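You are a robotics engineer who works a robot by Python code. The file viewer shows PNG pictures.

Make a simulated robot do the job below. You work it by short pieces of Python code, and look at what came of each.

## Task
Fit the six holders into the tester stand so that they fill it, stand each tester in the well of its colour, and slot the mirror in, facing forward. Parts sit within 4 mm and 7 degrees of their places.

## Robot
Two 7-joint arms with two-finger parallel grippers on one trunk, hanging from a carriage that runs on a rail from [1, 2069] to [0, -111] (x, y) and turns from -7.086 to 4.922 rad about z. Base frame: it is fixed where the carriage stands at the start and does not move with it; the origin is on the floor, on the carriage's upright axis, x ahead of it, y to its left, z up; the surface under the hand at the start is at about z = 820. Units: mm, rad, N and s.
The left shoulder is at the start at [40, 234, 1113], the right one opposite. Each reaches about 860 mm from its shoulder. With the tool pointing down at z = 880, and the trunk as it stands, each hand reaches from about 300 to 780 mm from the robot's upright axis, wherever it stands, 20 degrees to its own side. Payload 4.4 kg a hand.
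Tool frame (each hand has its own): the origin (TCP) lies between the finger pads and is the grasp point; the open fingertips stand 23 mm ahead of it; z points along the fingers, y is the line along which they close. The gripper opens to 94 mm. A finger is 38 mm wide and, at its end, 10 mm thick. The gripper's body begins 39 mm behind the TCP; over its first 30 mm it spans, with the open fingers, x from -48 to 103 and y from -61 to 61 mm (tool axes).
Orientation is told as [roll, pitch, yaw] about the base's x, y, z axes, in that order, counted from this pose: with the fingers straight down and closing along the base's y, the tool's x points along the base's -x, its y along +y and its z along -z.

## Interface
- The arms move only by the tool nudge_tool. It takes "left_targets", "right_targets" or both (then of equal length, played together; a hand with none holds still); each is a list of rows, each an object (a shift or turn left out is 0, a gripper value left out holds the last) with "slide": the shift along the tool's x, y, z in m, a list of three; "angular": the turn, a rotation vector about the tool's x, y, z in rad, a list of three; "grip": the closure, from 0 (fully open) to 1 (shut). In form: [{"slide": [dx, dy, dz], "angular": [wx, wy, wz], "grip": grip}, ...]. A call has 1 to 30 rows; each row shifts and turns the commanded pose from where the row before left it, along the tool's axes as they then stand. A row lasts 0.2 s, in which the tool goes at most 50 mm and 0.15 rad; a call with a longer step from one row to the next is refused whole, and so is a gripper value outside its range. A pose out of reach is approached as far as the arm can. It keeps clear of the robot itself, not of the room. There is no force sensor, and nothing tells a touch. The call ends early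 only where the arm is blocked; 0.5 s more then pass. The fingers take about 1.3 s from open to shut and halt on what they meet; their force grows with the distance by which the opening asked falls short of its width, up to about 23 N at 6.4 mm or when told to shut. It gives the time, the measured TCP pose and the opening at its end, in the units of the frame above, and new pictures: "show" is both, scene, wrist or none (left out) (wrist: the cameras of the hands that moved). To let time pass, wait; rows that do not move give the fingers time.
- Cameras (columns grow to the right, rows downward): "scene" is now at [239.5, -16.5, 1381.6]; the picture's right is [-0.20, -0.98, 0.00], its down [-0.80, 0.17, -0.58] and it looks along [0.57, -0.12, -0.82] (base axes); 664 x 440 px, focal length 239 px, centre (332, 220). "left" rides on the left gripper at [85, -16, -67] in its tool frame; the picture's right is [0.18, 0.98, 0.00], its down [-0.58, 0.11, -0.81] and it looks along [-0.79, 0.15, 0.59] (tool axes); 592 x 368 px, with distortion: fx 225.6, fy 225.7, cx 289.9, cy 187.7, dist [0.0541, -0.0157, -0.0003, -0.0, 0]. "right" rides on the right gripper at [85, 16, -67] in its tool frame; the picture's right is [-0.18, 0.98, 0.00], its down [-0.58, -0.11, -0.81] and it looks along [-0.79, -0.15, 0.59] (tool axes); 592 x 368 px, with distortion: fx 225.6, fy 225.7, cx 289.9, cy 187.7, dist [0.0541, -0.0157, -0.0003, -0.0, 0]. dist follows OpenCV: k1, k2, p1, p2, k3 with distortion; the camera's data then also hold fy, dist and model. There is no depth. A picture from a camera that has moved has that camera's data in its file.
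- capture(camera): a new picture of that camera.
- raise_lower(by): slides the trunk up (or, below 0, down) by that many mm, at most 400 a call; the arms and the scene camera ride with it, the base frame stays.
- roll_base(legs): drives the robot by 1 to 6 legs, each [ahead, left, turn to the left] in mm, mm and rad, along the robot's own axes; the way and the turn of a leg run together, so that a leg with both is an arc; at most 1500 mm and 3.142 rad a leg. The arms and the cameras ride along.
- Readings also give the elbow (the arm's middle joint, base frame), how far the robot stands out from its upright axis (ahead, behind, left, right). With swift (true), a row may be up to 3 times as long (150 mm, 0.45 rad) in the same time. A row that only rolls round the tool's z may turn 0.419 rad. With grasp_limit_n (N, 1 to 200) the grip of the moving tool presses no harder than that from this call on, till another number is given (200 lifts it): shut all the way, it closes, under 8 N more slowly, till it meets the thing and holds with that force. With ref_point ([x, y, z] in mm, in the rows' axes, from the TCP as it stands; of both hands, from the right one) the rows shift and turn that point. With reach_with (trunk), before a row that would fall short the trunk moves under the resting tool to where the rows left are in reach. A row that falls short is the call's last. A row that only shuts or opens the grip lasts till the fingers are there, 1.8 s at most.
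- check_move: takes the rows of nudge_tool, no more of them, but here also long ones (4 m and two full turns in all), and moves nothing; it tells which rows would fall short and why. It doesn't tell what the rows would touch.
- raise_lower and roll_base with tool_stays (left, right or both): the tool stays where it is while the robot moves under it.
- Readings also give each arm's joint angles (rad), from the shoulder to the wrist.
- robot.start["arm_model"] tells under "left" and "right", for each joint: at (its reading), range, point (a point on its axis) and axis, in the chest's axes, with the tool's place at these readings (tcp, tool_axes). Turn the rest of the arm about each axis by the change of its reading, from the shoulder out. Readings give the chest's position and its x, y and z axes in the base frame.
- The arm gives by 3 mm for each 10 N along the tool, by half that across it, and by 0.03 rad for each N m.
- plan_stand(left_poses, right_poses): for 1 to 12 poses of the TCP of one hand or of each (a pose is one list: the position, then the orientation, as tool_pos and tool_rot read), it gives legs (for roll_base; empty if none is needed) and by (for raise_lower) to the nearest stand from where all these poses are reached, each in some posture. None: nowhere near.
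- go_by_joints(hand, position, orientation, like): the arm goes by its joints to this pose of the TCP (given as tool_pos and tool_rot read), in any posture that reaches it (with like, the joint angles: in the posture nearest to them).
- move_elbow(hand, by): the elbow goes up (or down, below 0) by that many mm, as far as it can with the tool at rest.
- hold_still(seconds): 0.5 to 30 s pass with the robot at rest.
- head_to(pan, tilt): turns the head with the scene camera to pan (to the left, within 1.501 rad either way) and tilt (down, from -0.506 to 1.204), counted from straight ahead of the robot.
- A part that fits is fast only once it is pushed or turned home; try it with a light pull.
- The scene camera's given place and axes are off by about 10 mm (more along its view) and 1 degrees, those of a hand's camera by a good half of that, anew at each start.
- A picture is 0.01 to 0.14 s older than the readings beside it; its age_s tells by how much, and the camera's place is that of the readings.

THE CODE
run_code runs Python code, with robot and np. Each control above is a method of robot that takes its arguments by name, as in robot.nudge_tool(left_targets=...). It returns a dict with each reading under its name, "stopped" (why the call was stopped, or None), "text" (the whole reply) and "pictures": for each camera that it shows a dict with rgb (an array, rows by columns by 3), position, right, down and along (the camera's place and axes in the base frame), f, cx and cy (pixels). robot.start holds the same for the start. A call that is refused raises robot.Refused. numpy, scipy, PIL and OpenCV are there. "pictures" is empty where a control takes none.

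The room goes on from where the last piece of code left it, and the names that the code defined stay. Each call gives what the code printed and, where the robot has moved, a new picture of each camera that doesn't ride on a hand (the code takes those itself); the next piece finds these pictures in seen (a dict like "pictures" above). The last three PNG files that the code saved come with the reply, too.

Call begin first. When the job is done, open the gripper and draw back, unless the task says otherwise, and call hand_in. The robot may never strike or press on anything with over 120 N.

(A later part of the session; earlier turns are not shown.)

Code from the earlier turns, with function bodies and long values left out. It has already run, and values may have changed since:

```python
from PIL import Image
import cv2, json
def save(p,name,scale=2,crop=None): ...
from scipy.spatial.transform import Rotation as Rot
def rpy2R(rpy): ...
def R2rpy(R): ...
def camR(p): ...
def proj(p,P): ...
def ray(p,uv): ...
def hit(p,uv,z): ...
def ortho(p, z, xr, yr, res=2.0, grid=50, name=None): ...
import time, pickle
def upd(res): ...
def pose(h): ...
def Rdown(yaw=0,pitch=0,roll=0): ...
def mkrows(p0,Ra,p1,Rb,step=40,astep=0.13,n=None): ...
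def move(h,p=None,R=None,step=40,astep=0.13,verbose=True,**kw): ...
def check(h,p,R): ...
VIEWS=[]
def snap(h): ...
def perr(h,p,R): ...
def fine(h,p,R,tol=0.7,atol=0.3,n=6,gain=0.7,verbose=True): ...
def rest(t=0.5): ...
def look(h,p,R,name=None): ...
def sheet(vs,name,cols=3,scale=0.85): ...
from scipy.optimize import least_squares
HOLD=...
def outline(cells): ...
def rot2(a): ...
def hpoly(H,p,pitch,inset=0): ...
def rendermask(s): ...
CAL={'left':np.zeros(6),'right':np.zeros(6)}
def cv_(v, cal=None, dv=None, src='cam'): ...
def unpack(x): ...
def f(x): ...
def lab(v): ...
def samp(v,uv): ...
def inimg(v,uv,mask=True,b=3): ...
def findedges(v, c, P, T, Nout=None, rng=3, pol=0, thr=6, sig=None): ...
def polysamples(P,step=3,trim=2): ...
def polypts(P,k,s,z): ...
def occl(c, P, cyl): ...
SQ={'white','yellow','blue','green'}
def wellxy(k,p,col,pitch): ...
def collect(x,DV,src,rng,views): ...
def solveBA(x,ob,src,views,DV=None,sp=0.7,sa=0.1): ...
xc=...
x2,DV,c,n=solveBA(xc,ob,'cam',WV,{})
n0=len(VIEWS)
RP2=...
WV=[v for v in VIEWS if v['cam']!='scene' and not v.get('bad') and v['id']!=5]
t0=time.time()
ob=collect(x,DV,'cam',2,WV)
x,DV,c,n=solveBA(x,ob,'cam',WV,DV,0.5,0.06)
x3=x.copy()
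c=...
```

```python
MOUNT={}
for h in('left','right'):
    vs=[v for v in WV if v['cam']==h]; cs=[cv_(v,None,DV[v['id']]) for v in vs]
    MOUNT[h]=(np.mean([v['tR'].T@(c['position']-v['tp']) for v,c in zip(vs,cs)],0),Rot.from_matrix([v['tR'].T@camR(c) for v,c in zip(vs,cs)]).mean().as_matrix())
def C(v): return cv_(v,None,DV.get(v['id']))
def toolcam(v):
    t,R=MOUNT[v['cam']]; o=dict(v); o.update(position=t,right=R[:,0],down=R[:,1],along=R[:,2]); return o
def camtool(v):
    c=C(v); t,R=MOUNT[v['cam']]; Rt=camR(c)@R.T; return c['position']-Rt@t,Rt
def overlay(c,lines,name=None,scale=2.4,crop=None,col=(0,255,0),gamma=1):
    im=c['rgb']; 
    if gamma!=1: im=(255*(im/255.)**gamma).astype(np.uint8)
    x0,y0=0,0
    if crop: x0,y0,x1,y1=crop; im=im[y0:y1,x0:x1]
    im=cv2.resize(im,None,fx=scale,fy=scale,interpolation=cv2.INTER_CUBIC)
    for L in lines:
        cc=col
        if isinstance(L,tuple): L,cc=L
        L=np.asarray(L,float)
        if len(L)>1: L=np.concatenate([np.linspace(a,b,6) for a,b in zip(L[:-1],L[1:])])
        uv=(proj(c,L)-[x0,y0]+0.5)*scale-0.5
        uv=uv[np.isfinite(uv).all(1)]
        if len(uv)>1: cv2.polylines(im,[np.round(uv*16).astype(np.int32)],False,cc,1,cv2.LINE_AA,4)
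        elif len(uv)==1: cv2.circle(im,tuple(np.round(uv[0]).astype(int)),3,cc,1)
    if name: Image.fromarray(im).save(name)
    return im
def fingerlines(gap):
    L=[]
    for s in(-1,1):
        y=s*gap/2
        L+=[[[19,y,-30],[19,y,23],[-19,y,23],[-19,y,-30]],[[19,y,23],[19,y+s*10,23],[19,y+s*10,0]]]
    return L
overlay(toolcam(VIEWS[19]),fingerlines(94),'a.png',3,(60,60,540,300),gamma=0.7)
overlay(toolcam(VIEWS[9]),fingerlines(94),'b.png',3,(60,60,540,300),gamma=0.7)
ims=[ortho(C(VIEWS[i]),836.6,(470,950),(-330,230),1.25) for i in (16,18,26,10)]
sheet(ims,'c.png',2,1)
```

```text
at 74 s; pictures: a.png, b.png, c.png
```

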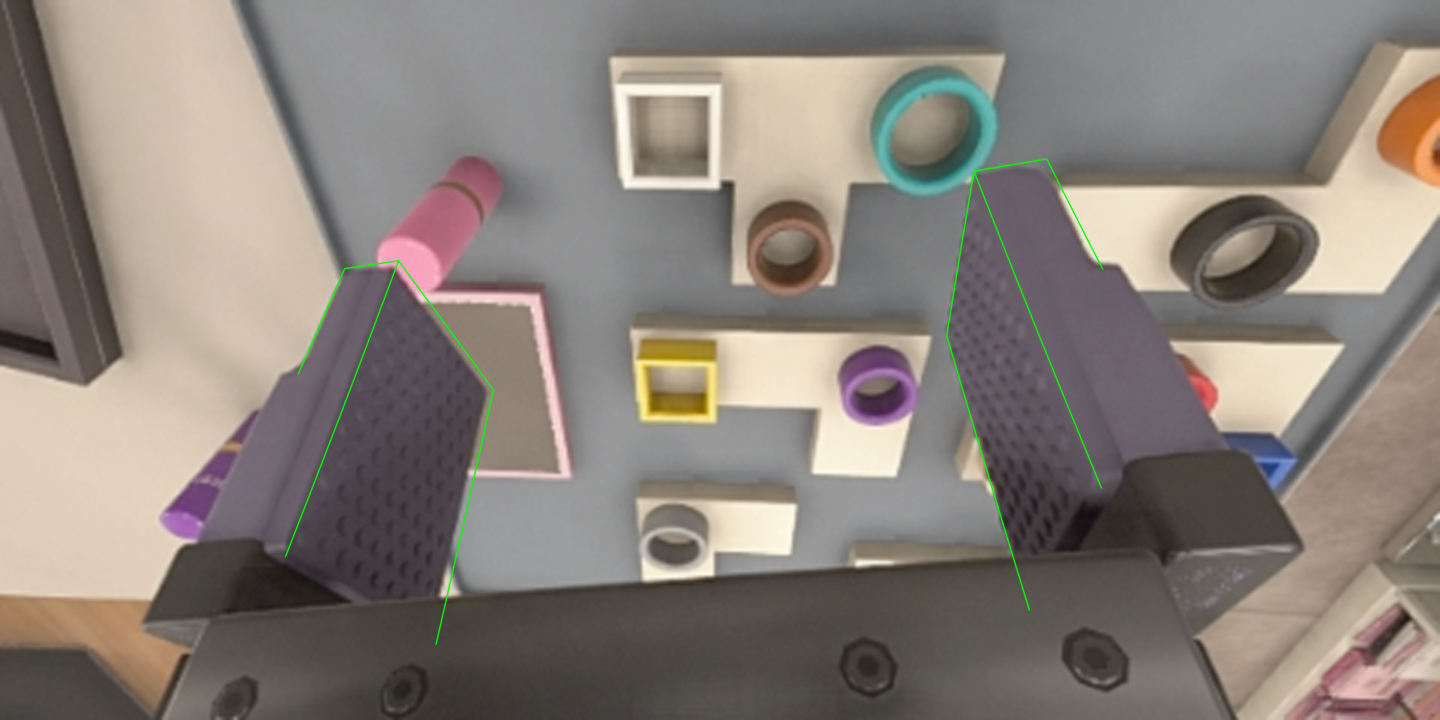

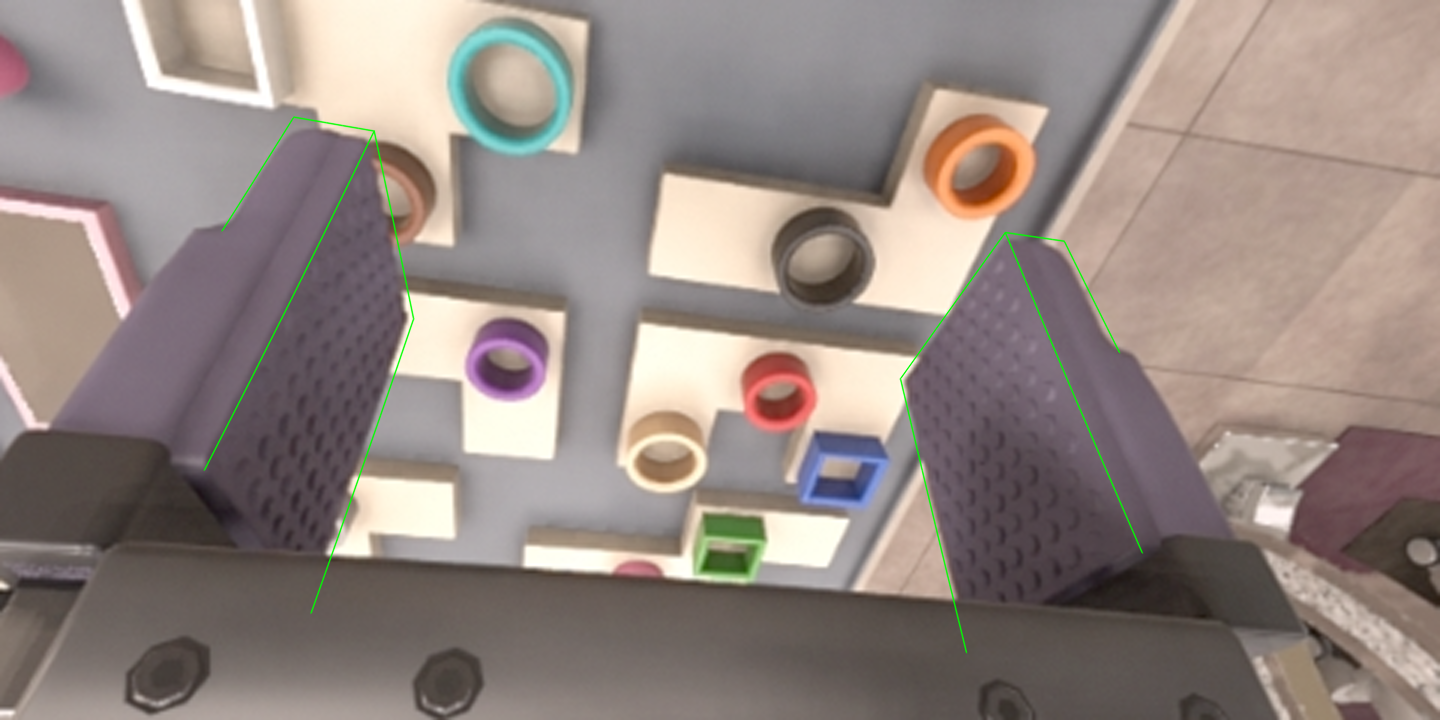

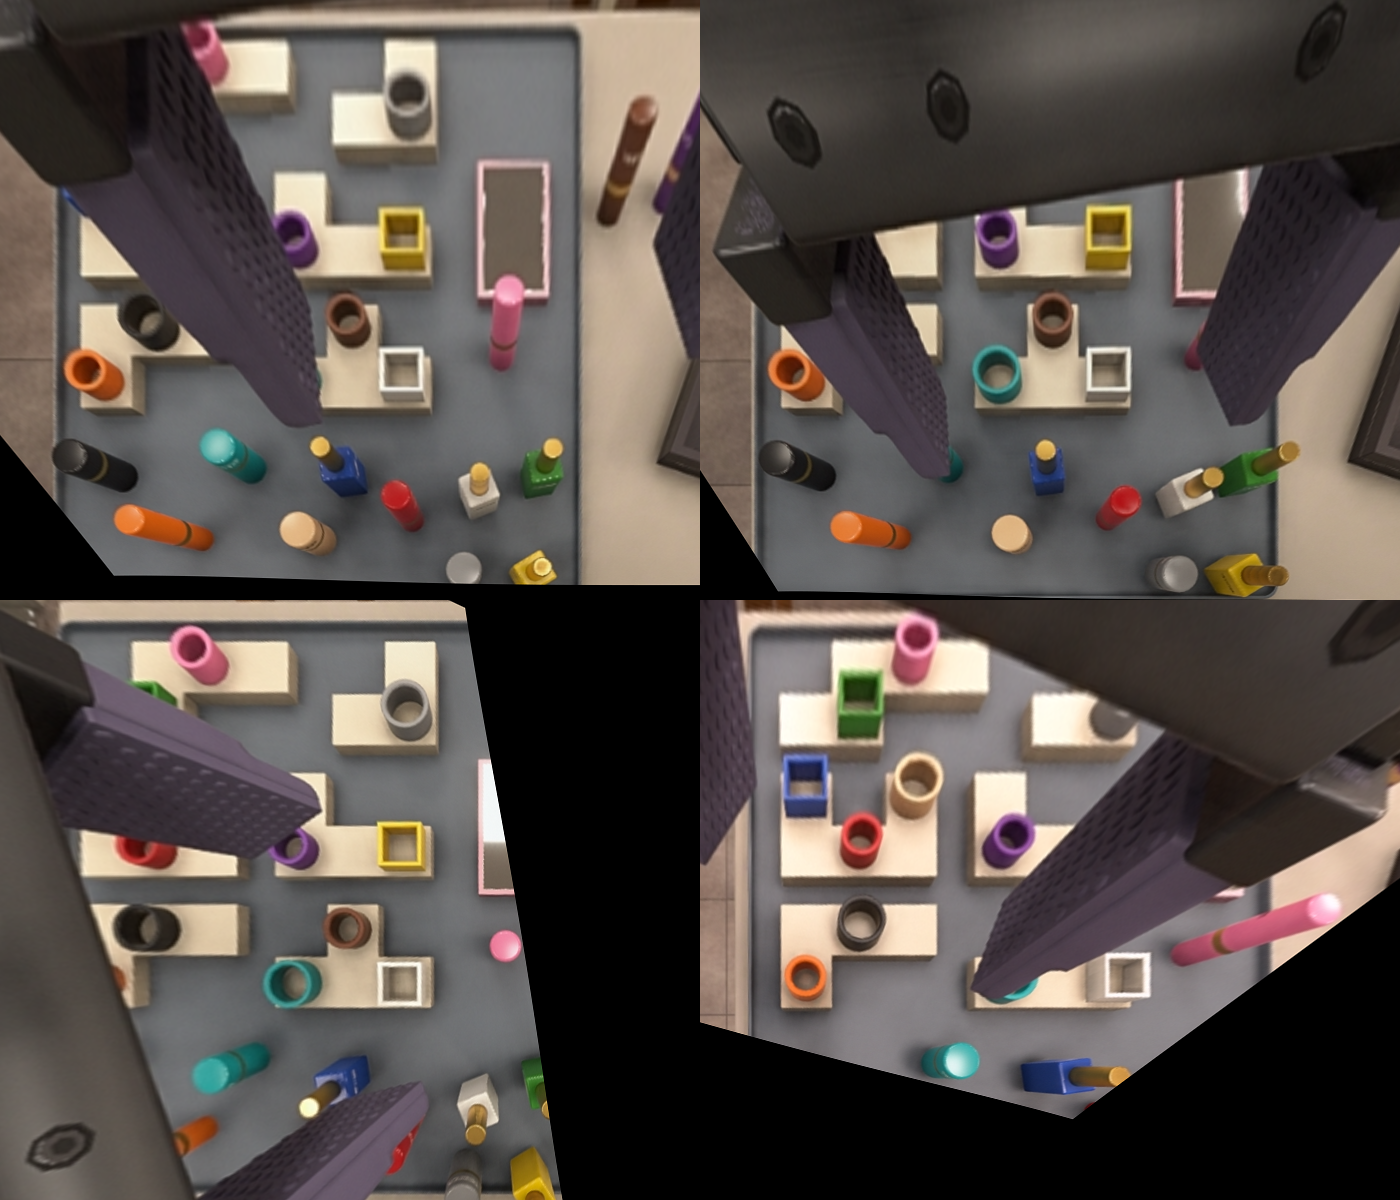

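```python
_,PITCH,ZP,INS,HP=unpack(x3); HP={k:v.copy() for k,v in HP.items()}
def tri(items):
    A=np.zeros((3,3));b=np.zeros(3)
    for o,d in items:
        d=d/np.linalg.norm(d); M=np.eye(3)-np.outer(d,d); A+=M; b+=M@o
    return np.linalg.solve(A,b)
def oray(i,u,v_):
    c=C(VIEWS[i]); P=np.array([950-v_/1.25,230-u/1.25,836.6]); return c['position'],P-c['position']
cl={'black':[(16,70,458),(18,77,458)],'orange':[(16,129,520),(18,145,526)],'teal':[(16,217,443),(26,210,478),(10,261,460)],'tan':[(16,297,529),(18,311,535)],'blue':[(16,320,446),(18,346,450),(26,309,507)],'red':[(16,396,492),(18,426,499)],'white':[(16,480,473),(18,513,478),(26,476,534)],'green':[(16,553,447),(18,590,451)],'grey':[(16,463,569),(18,481,574)],'yellow':[(16,542,567),(18,579,576)],'pink':[(16,509,289),(26,505,346),(10,624,309)]}
TT={k:tri([oray(*a) for a in c]) for k,c in cl.items()}
def pray(i,u,v_,s=1):
    c=C(VIEWS[i]); return c['position'],ray(c,[(u+.5)/s-.5,(v_+.5)/s-.5])[0]
TT['brown']=tri([oray(16,644,108),pray(0,141,248,2),pray(1,748,360,2),pray(25,567,520,2.4)])
TT['purple']=tri([pray(0,85,248,2),pray(1,706,370,2),pray(19,182+180,520+180,3)])
for k in TT: print(k,TT[k].round(1))
def circ(x,y,r,z,n=24):
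    a=np.arange(n)*2*np.pi/n; N=np.c_[np.cos(a),np.sin(a),np.zeros(n)]
    return np.array([x,y,z])+N*r,np.c_[-N[:,1],N[:,0],N[:,2]],N
def sq(x,y,a,b,th): return np.array([[-a,-b],[a,-b],[a,b],[-a,b]])/2@rot2(th).T+[x,y]
def rect(x,y,a,b,th,z,m=5):
    k=np.repeat(np.arange(4),m); s=np.tile((np.arange(m)+1)/(m+1),4); return polypts(sq(x,y,a,b,th),k,s,z)
def facing(c,P,N): 
    D=c['position']-P; return (D*N).sum(1)/np.linalg.norm(D,axis=1)
def E(PTN,ok=True,pol=0): return (*PTN,np.broadcast_to(ok,(len(PTN[0]),)),np.broadcast_to(pol,(len(PTN[0]),)))
def cat(L): return tuple(np.concatenate([l[i] for l in L]) for i in range(5))
def cylside(c,x,y,r,z0,z1,m=6):
    d=c['position'][:2]-[x,y]; L=np.linalg.norm(d); a=np.arctan2(d[1],d[0]); b=np.arccos(min(r/L,1)); out=[]
    for s in(-1,1):
        N=np.tile([np.cos(a+s*b),np.sin(a+s*b),0],(m,1)); P=N*r+[x,y,0]; P[:,2]=z0+(z1-z0)*(np.arange(m)+.5)/m
        out.append(E((P,np.tile([0,0,1.],(m,1)),N),L>r*2))
    return out
def cylsil(c,x,y,r,z0,z1,top=True,bot=True,m=6,ch=0):
    t=circ(x,y,r,z1-ch);b=circ(x,y,r,z0)
    return [E(t,(facing(c,t[0],t[2])<-0.05)&top),E(b,(facing(c,b[0],b[2])>0.05)&bot)]+cylside(c,x,y,r,z0,z1-ch,m)
def boxsil(c,x,y,a,b,th,z0,z1,top=True,bot=True,m=5,mv=4,crease=False):
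    t=rect(x,y,a,b,th,z1,m);bb=rect(x,y,a,b,th,z0,m); f=facing(c,t[0],t[2])
    out=[E(t,((f<-0.03)|(crease&(f>0.15)))&top),E(bb,(facing(c,bb[0],bb[2])>0.05)&bot)]
    Q=sq(x,y,a,b,th); fs=f[::m]; Ns=t[2][::m]
    for k in range(4):
        P=np.c_[np.tile(Q[k],(mv,1)),z0+(z1-z0)*(np.arange(mv)+.5)/mv]
        out.append(E((P,np.tile([0,0,1.],(mv,1)),np.tile(Ns[k]+Ns[k-1],(mv,1))/1.414),fs[k]*fs[k-1]<0))
    return out
def fit(model,p0,sig,views,rngs=(4,2.5,1.5),cams=None,thr=6,cyl=None,ret=False,fs=0.4):
    p0=np.array(p0,float); p=p0.copy(); sig=np.array(sig,float); cams=cams or [C(v) for v in views]
    for rng in rngs:
        ob=[]
        for v,c in zip(views,cams):
            P,T,N,ok,pol=cat(model(p,c))
            if not (inimg(v,proj(c,P))&ok).any(): continue
            o,uv,n,G=findedges(v,c,P,T,N,rng,pol,thr); o&=ok
            if cyl: o&=~occl(c,P,cyl)
            if o.sum()>2: ob.append((c,o,uv[o],n[o]))
        if not ob: print('no edges'); return p,None
        def res(q,raw=False):
            pp=p0+q*sig
            e=np.nan_to_num(np.concatenate([((proj(c,cat(model(pp,c))[0][o])-uv)*n).sum(1) for c,o,uv,n in ob]))
            if raw: return e
            s_=max(fs,rng/5)
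            return np.r_[np.sign(e)*np.sqrt(np.log1p((e/s_)**2)),q]
        so=least_squares(res,(p-p0)/sig,max_nfev=10,diff_step=None); p=p0+so.x*sig
    e=res(so.x,True); sd=np.sqrt(np.diag(np.linalg.inv(so.jac.T@so.jac)))*sig
    info=dict(n=len(e),nv=len(ob),med=round(float(np.median(np.abs(e))),2),inl=round(float((np.abs(e)<0.7).mean()),2),sd=sd.round(2))
    return p,info
def modlines(model,p,c):
    P,T,N,ok,pol=cat(model(p,c)); return [[a-t*0.8,a+t*0.8] for a,t in zip(P[ok],T[ok])]
def m_wellr(p,c):
    x,y,ro,ri,z1=p; t=circ(x,y,ri,z1); b=circ(x,y,ri,ZP)
    D=c['position']-b[0]; vis=np.linalg.norm((b[0]+D*((z1-ZP)/D[:,2:3]))[:,:2]-[x,y],axis=1)<ri-1
    D=t[0]-c['position']; vis2=np.linalg.norm((t[0]+D*((ZP-z1)/D[:,2:3]))[:,:2]-[x,y],axis=1)<ri-1
    return cylsil(c,x,y,ro,ZP,z1,m=3)+[E(t,vis2),E(b,vis)]
def m_wells(p,c):
    x,y,ro,ri,z1=p; t=rect(x,y,2*ri,2*ri,0,z1); b=rect(x,y,2*ri,2*ri,0,ZP)
    D=c['position']-b[0]; vis=np.abs((b[0]+D*((z1-ZP)/D[:,2:3]))[:,:2]-[x,y]).max(1)<ri-1
    D=t[0]-c['position']; vis2=np.abs((t[0]+D*((ZP-z1)/D[:,2:3]))[:,:2]-[x,y]).max(1)<ri-1
    return boxsil(c,x,y,2*ro,2*ro,0,ZP,z1)+[E(t,vis2),E(b,vis)]
WELL={}
t0=time.time()
for k in HOLD:
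    for col in HOLD[k]['wells']:
        xy=wellxy(k,HP[k],col,PITCH); big=col in('teal','black','tan','grey')
        ro=16.5 if col in SQ else 17.5 if big else 14.5
        p,info=fit(m_wells if col in SQ else m_wellr,[*xy,ro,ro-3.5,ZP+16],[1,1,2,2,5],WV,thr=12)
        WELL[col]=p; print(col,(p[:2]-xy).round(2),p[2:].round(2),info)
print(time.time()-t0)
```

```text
black [571.8 141.2 867.6]
orange [521.4  78.8 889.8]
teal [580.4  35.7 867.3]
tan [518.5 -23.8 872.5]
blue [569.4 -48.  890.8]
red [538.3 -97.9 893.1]
white [ 552.  -153.2  890. ]
green [ 568.3 -200.5  891.8]
grey [ 491.1 -141.2  870.2]
yellow [ 490.  -193.3  892.1]
pink [ 671.2 -171.7  891.9]
brown [ 794.  -260.7  885.1]
purple [ 803.3 -308.   884.1]
white [-0.11  0.16] [ 16.24  13.2  853.48] {'n': 784, 'nv': 27, 'med': 0.16, 'inl': 0.92, 'sd': array([0.03, 0.03, 0.03, 0.04, 0.09])}
teal [-0.12  0.04] [ 17.65  14.22 846.6 ] {'n': 980, 'nv': 28, 'med': 0.26, 'inl': 0.78, 'sd': array([0.04, 0.03, 0.03, 0.05, 0.13])}
brown [-0.19  0.08] [ 15.08  11.27 846.96] {'n': 1080, 'nv': 28, 'med': 0.24, 'inl': 0.82, 'sd': array([0.04, 0.03, 0.03, 0.05, 0.12])}
black [0.03 0.36] [ 17.59  14.16 852.2 ] {'n': 792, 'nv': 24, 'med': 0.16, 'inl': 0.89, 'sd': array([0.05, 0.04, 0.04, 0.06, 0.13])}
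orange [0.07 0.18] [ 15.28  11.3  853.18] {'n': 747, 'nv': 22, 'med': 0.17, 'inl': 0.98, 'sd': array([0.03, 0.04, 0.03, 0.05, 0.09])}
yellow [0.04 0.3 ] [ 16.08  12.96 848.54] {'n': 707, 'nv': 22, 'med': 0.2, 'inl': 0.87, 'sd': array([0.06, 0.04, 0.03, 0.07, 0.13])}
purple [0.26 0.14] [ 15.12  11.1  852.57] {'n': 967, 'nv': 30, 'med': 0.14, 'inl': 0.97, 'sd': array([0.05, 0.03, 0.04, 0.06, 0.11])}
red [-0.09  0.29] [ 14.95  11.39 848.28] {'n': 660, 'nv': 20, 'med': 0.22, 'inl': 0.87, 'sd': array([0.07, 0.05, 0.05, 0.09, 0.14])}
tan [-0.03  0.11] [ 17.7   14.24 853.51] {'n': 617, 'nv': 21, 'med': 0.15, 'inl': 0.96, 'sd': array([0.07, 0.05, 0.05, 0.1 , 0.12])}
blue [0.17 0.28] [ 15.91  13.14 849.22] {'n': 489, 'nv': 18, 'med': 0.16, 'inl': 0.89, 'sd': array([0.08, 0.06, 0.05, 0.1 , 0.14])}
grey [0.19 0.18] [ 17.63  14.06 848.81] {'n': 456, 'nv': 14, 'med': 0.2, 'inl': 0.89, 'sd': array([0.08, 0.05, 0.05, 0.1 , 0.15])}
pink [0.21 0.06] [ 15.02  10.62 848.51] {'n': 262, 'nv': 12, 'med': 0.16, 'inl': 0.84, 'sd': array([0.15, 0.1 , 0.1 , 0.27, 0.21])}
green [0.38 0.23] [ 16.04  13.55 849.99] {'n': 337, 'nv': 12, 'med': 0.18, 'inl': 0.9, 'sd': array([0.12, 0.08, 0.06, 0.16, 0.18])}
69.42384314537048
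at 74 s; pictures: none, as the robot has not moved
```

```python
def ring(x,y,r,z): P=circ(x,y,r,z)[0]; return np.r_[P,P[:1]]
def rring(x,y,a,b,th,z): P=np.c_[sq(x,y,a,b,th),np.full(4,z)]; return np.r_[P,P[:1]]
def welllines(W=None):
    L=[]
    for col,(x,y,ro,ri,z) in (W or WELL).items():
        L+= [rring(x,y,2*ro,2*ro,0,z),rring(x,y,2*ri,2*ri,0,z)] if col in SQ else [ring(x,y,ro,z),ring(x,y,ri,z)]
    return L
overlay(C(VIEWS[25]),welllines(),'a.png',4,(250,0,592,240))
overlay(C(VIEWS[32]),welllines(),'b.png',4,(250,0,592,240))
save(VIEWS[32],'c.png',4,(250,0,592,240))
```

```text
at 74 s; pictures: a.png, b.png, c.png
```

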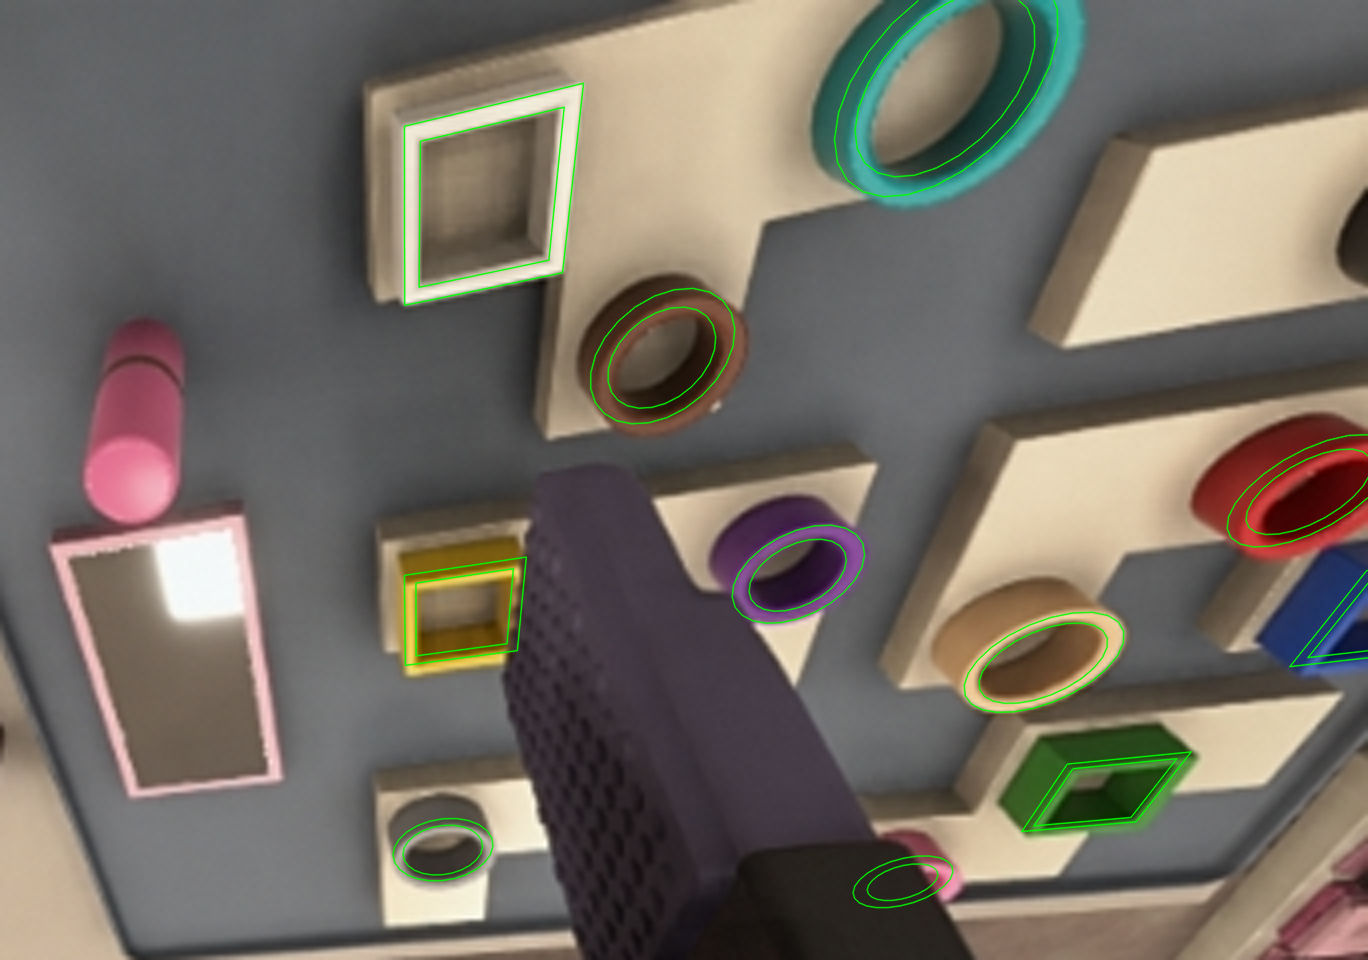

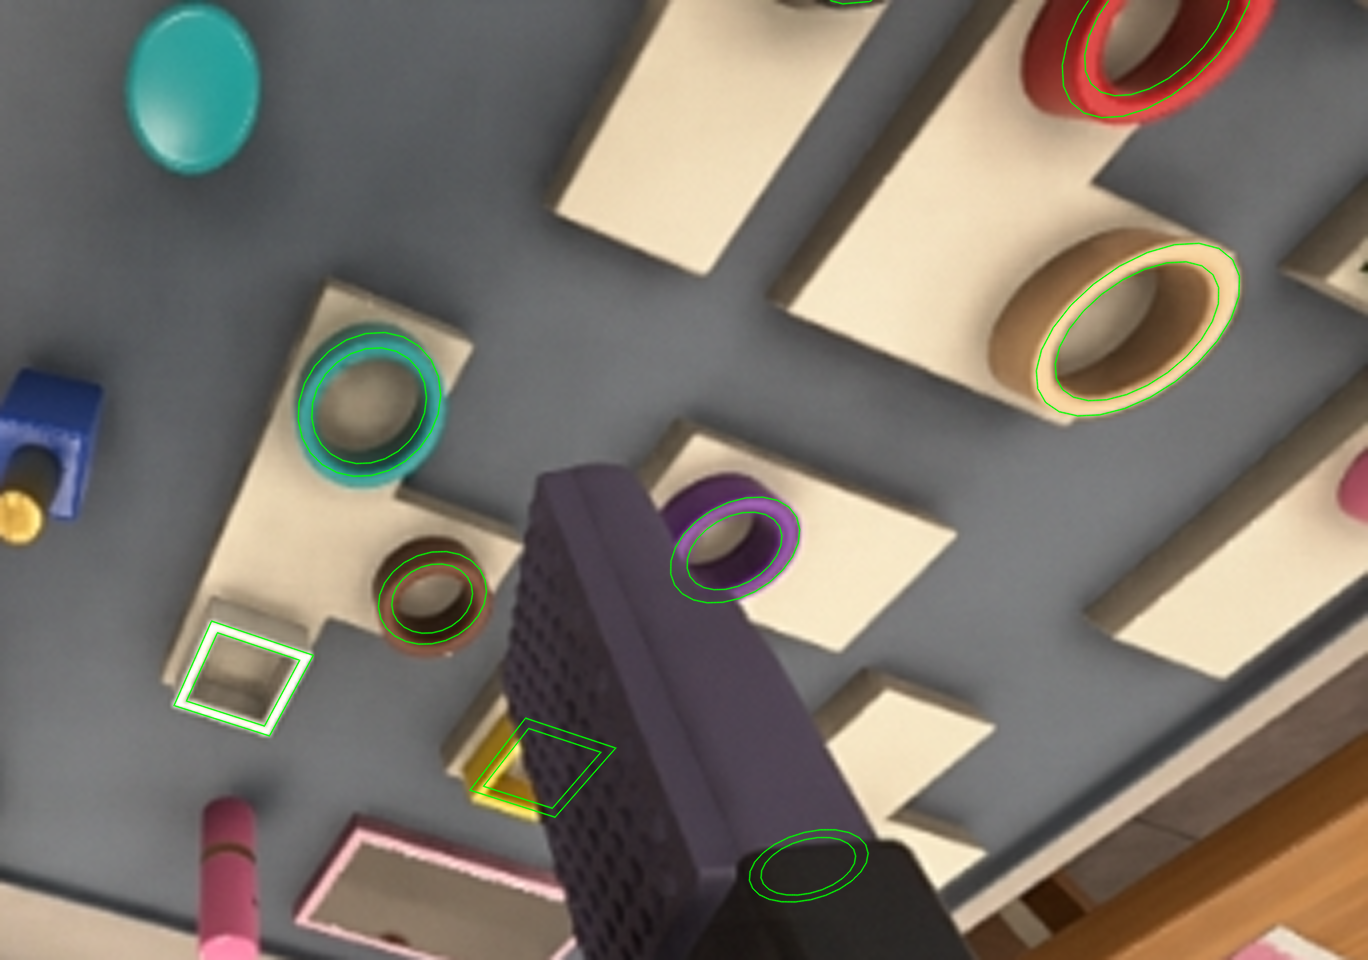

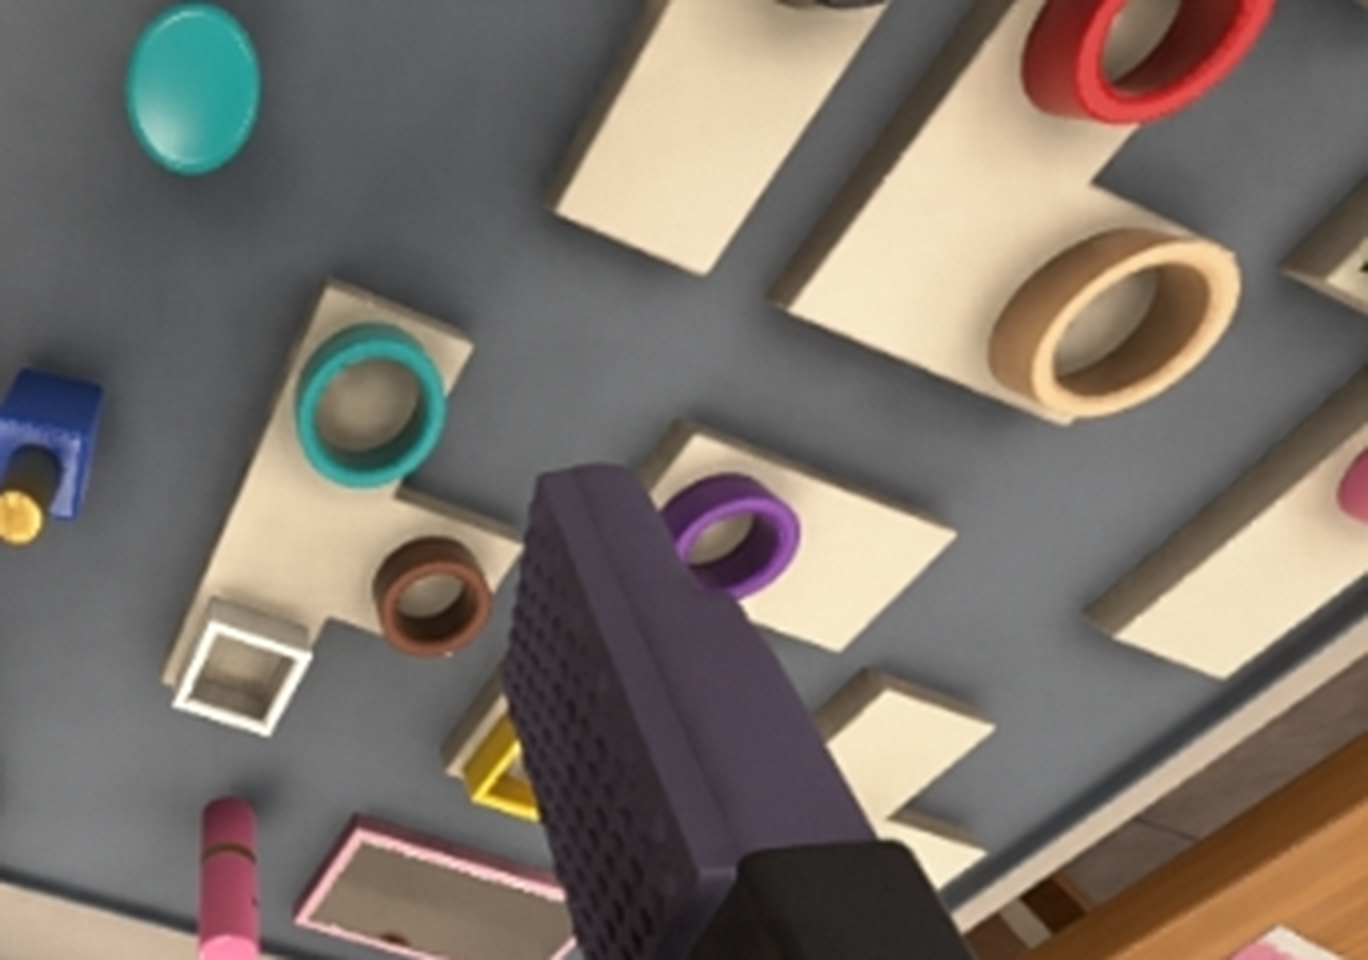

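```python
ZW=853.0
n0=len(VIEWS)
look('right',[560,-250,1030],Rdown(-40,10))
RP3=[([600,-380,980],(-70,15,0)),([540,-430,980],(-10,15,0)),([600,-440,960],(-10,20,0)),([620,-500,980],(30,15,0)),([620,-520,980],(80,15,0)),([660,-470,1000],(140,15,0)),([690,-460,980],(163,0,0))]
for p,a in RP3:
    t=check('right',p,Rdown(*a))['text']
    if 'every row' in t: look('right',p,Rdown(*a))
    else: print(t)
sheet([(255*(v['rgb']/255.)**0.6).astype(np.uint8) for v in VIEWS[n0:]],'a.png',3,0.8); print(n0,len(VIEWS))
```

```text
right at [ 558.4 -250.5 1027.8] err [-1.6 -0.5 -2.2] [ 0.36 -0.19  0.28] gap 94.0
right at [ 600.8 -381.2  982. ] err [ 0.8 -1.2  2. ] [-0.08  0.09  0.07] gap 94.0
right at [ 540.8 -430.8  982. ] err [ 0.8 -0.8  2. ] [-0.18 -0.07  0.07] gap 94.0
right at [ 598.2 -440.1  956.6] err [-1.8 -0.1 -3.4] [ 0.2   0.19 -0.03] gap 94.0
right at [ 620.3 -497.6  981.6] err [0.3 2.4 1.6] [-0.1   0.29  0.18] gap 94.0
right at [ 619.  -520.   978.8] err [-1.   0.  -1.2] [-0.26 -0.07  0.07] gap 94.0
right at [ 660.7 -472.2 1000.2] err [ 0.7 -2.2  0.2] [ 0.08 -0.16  0.02] gap 94.0
right at [ 689.7 -456.9  981.9] err [-0.3  3.1  1.9] [0.4  0.12 0.29] gap 94.0
34 42
at 92 s; pictures: scene, a.png
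```

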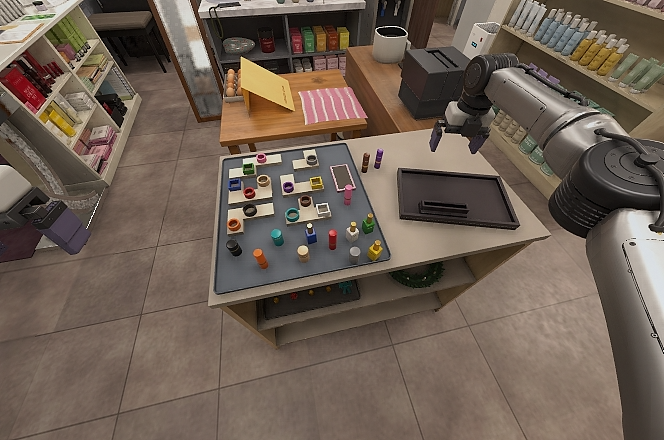

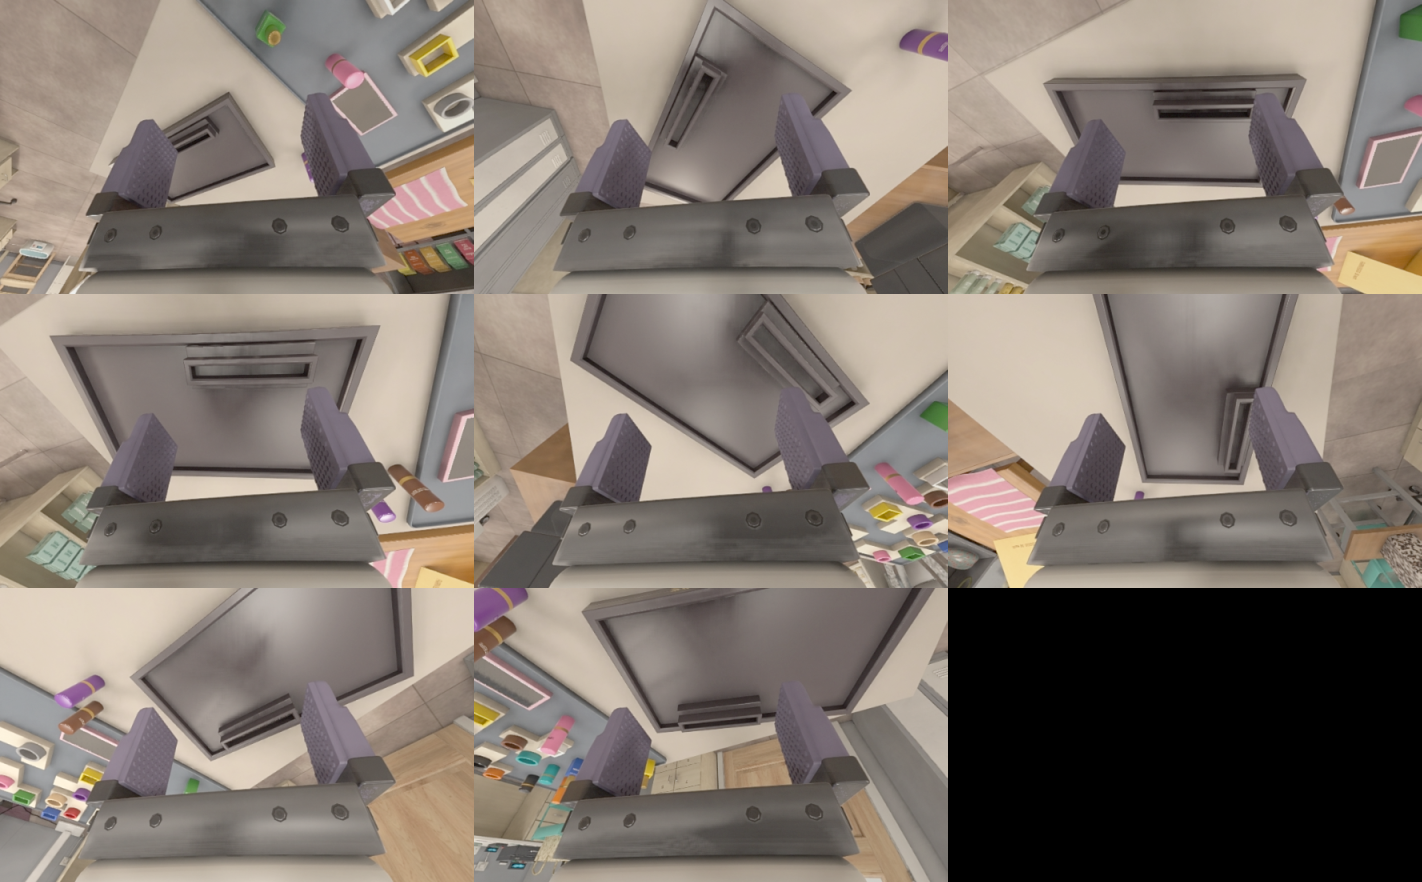

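```python
for p,a in [([735,-480,960],(163,-15,0)),([740,-480,930],(163,-20,0)),([760,-480,930],(163,-30,0))]:
    t=check('right',p,Rdown(*a))['text']; print(t)
overlay(C(VIEWS[41]),[],'a.png',3.5,(140,0,560,220),gamma=0.6)
overlay(C(VIEWS[37]),[],'b.png',3.2,(50,20,490,240),gamma=0.6);
```

```text
right hand would fall short: row 2, 3, 4, 5, 6, 7, 8, 9, 10 (row 2: joint 7 at its end (1 is at the shoulder); short by 4.0 mm and 0.017 rad; no clear posture reaches the last pose from here; with reach_with the robot looks for a place from which the rows are in reach)
right hand would fall short: row 2, 3, 4, 5, 6, 7, 8, 9, 10 (row 2: joint 7 at its end (1 is at the shoulder); short by 7.0 mm and 0.035 rad; no clear posture reaches the last pose from here; with reach_with the robot looks for a place from which the rows are in reach)
right hand would fall short: row 2, 3, 4, 5, 6, 7, 8, 9, 10 (row 2: joint 7 at its end (1 is at the shoulder); short by 11.0 mm and 0.052 rad; no clear posture reaches the last pose from here; with reach_with the robot looks for a place from which the rows are in reach)
at 92 s; pictures: scene, a.png, b.png
```

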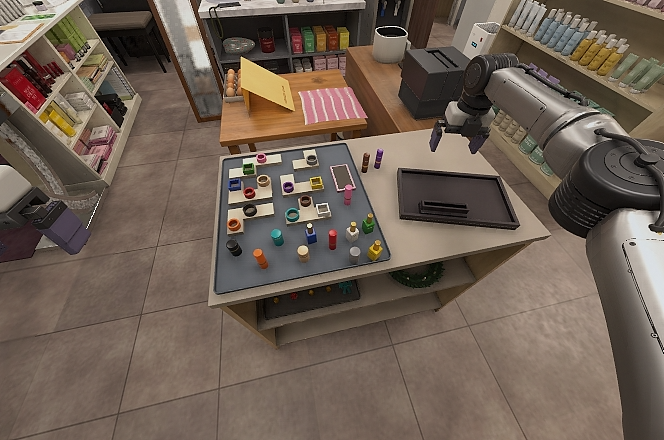

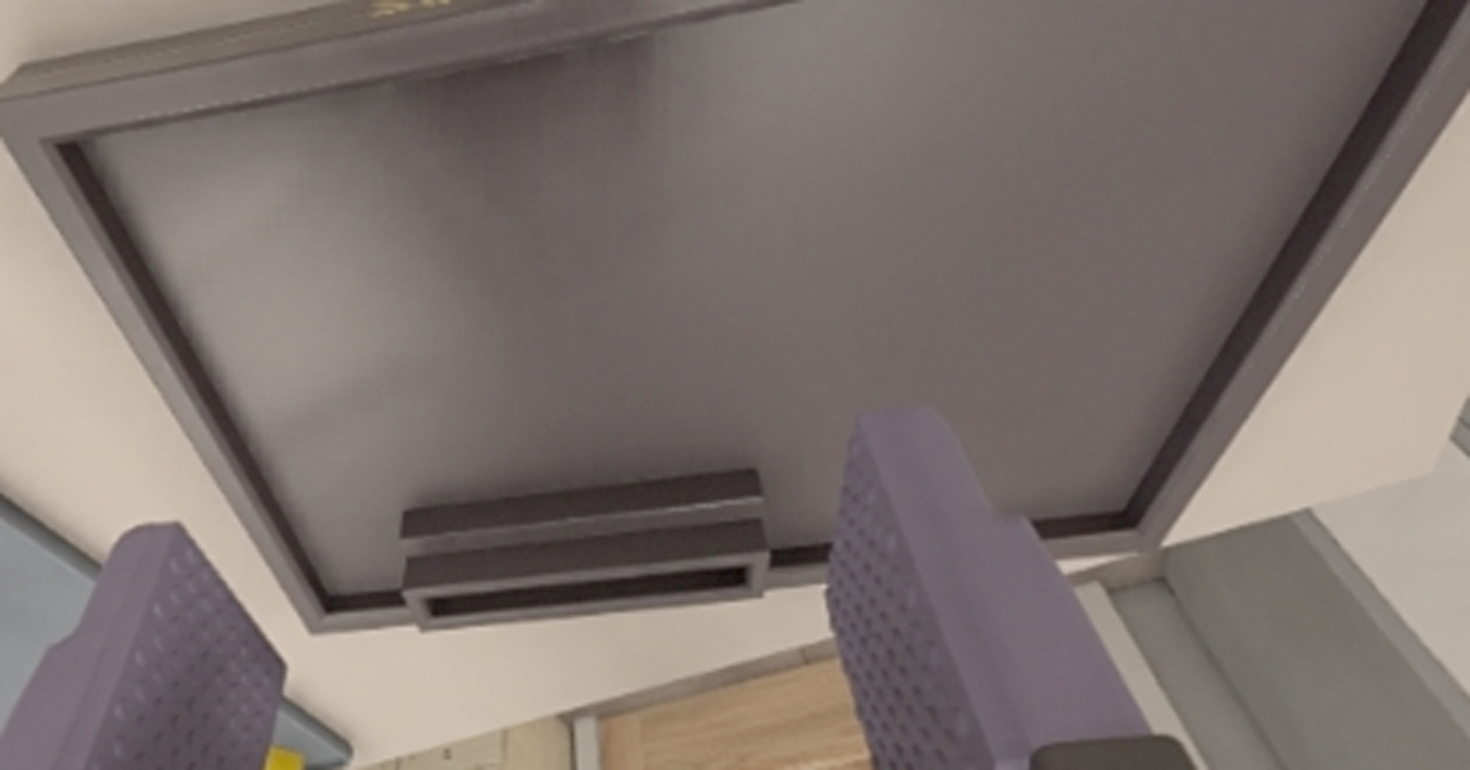

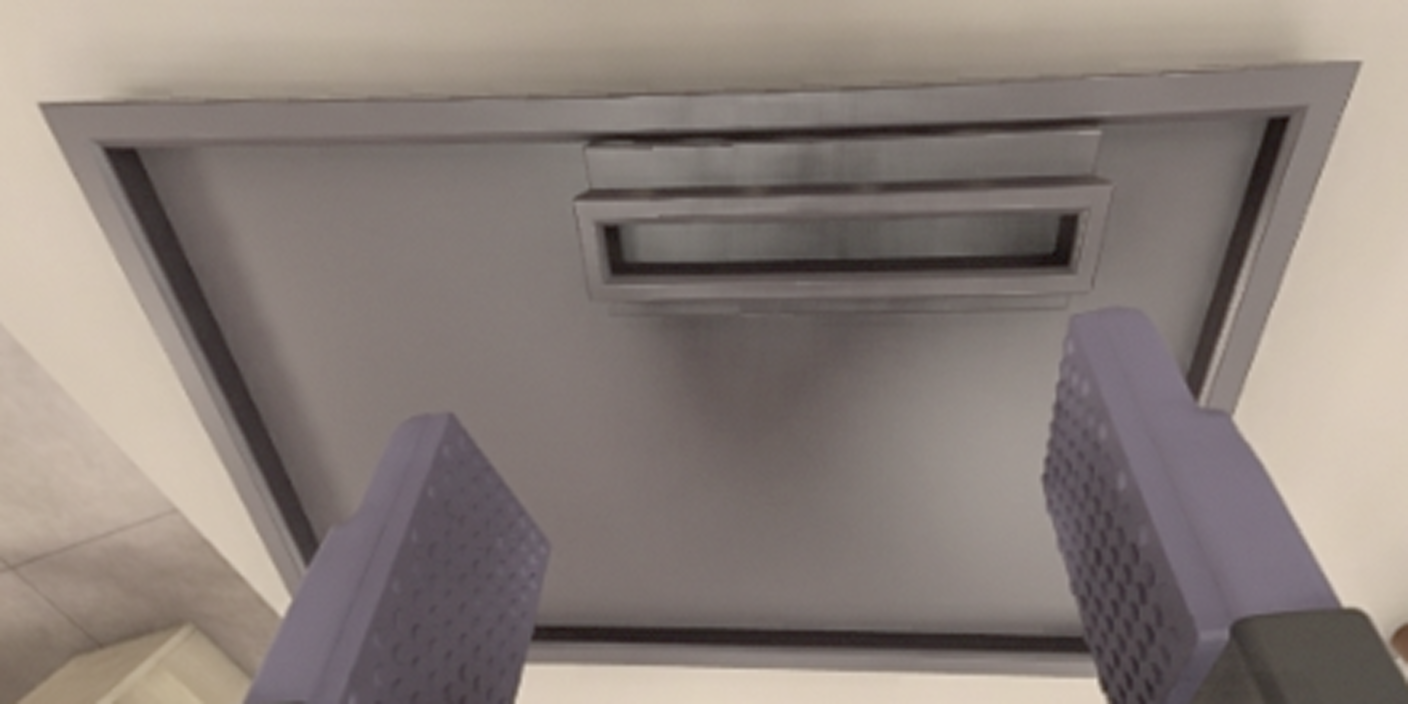

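```python
n0=len(VIEWS)
for p,a in [([700,-470,970],(135,0,0)),([730,-490,950],(135,0,0))]:
    t=check('right',p,Rdown(*a))['text']
    if 'every row' in t: look('right',p,Rdown(*a))
    else: print(t)
v=VIEWS[-1]
Image.fromarray(overlay(C(v),[],None,2.4,gamma=0.7)[::-1,::-1]).save('a.png')
def gam(v,g=0.55):
    o=dict(v); o['rgb']=(255*(v['rgb']/255.)**g).astype(np.uint8); o.pop('_f',None); return o
ortho(gam(C(VIEWS[37])),836.6,(470,790),(-670,-290),3.5,name='b.png');
```

```text
right at [ 700.1 -473.3  970.3] err [ 0.1 -3.3  0.3] [ 0.2   0.04 -0.13] gap 94.0
right hand would fall short: row 2, 3, 5, 6, 7, 8, 9, 10 (row 2: the arm is stretched; short by 4.0 mm and 0.0 rad; no clear posture reaches the last pose from here; with reach_with the robot looks for a place from which the rows are in reach)
at 94 s; pictures: scene, a.png, b.png
```

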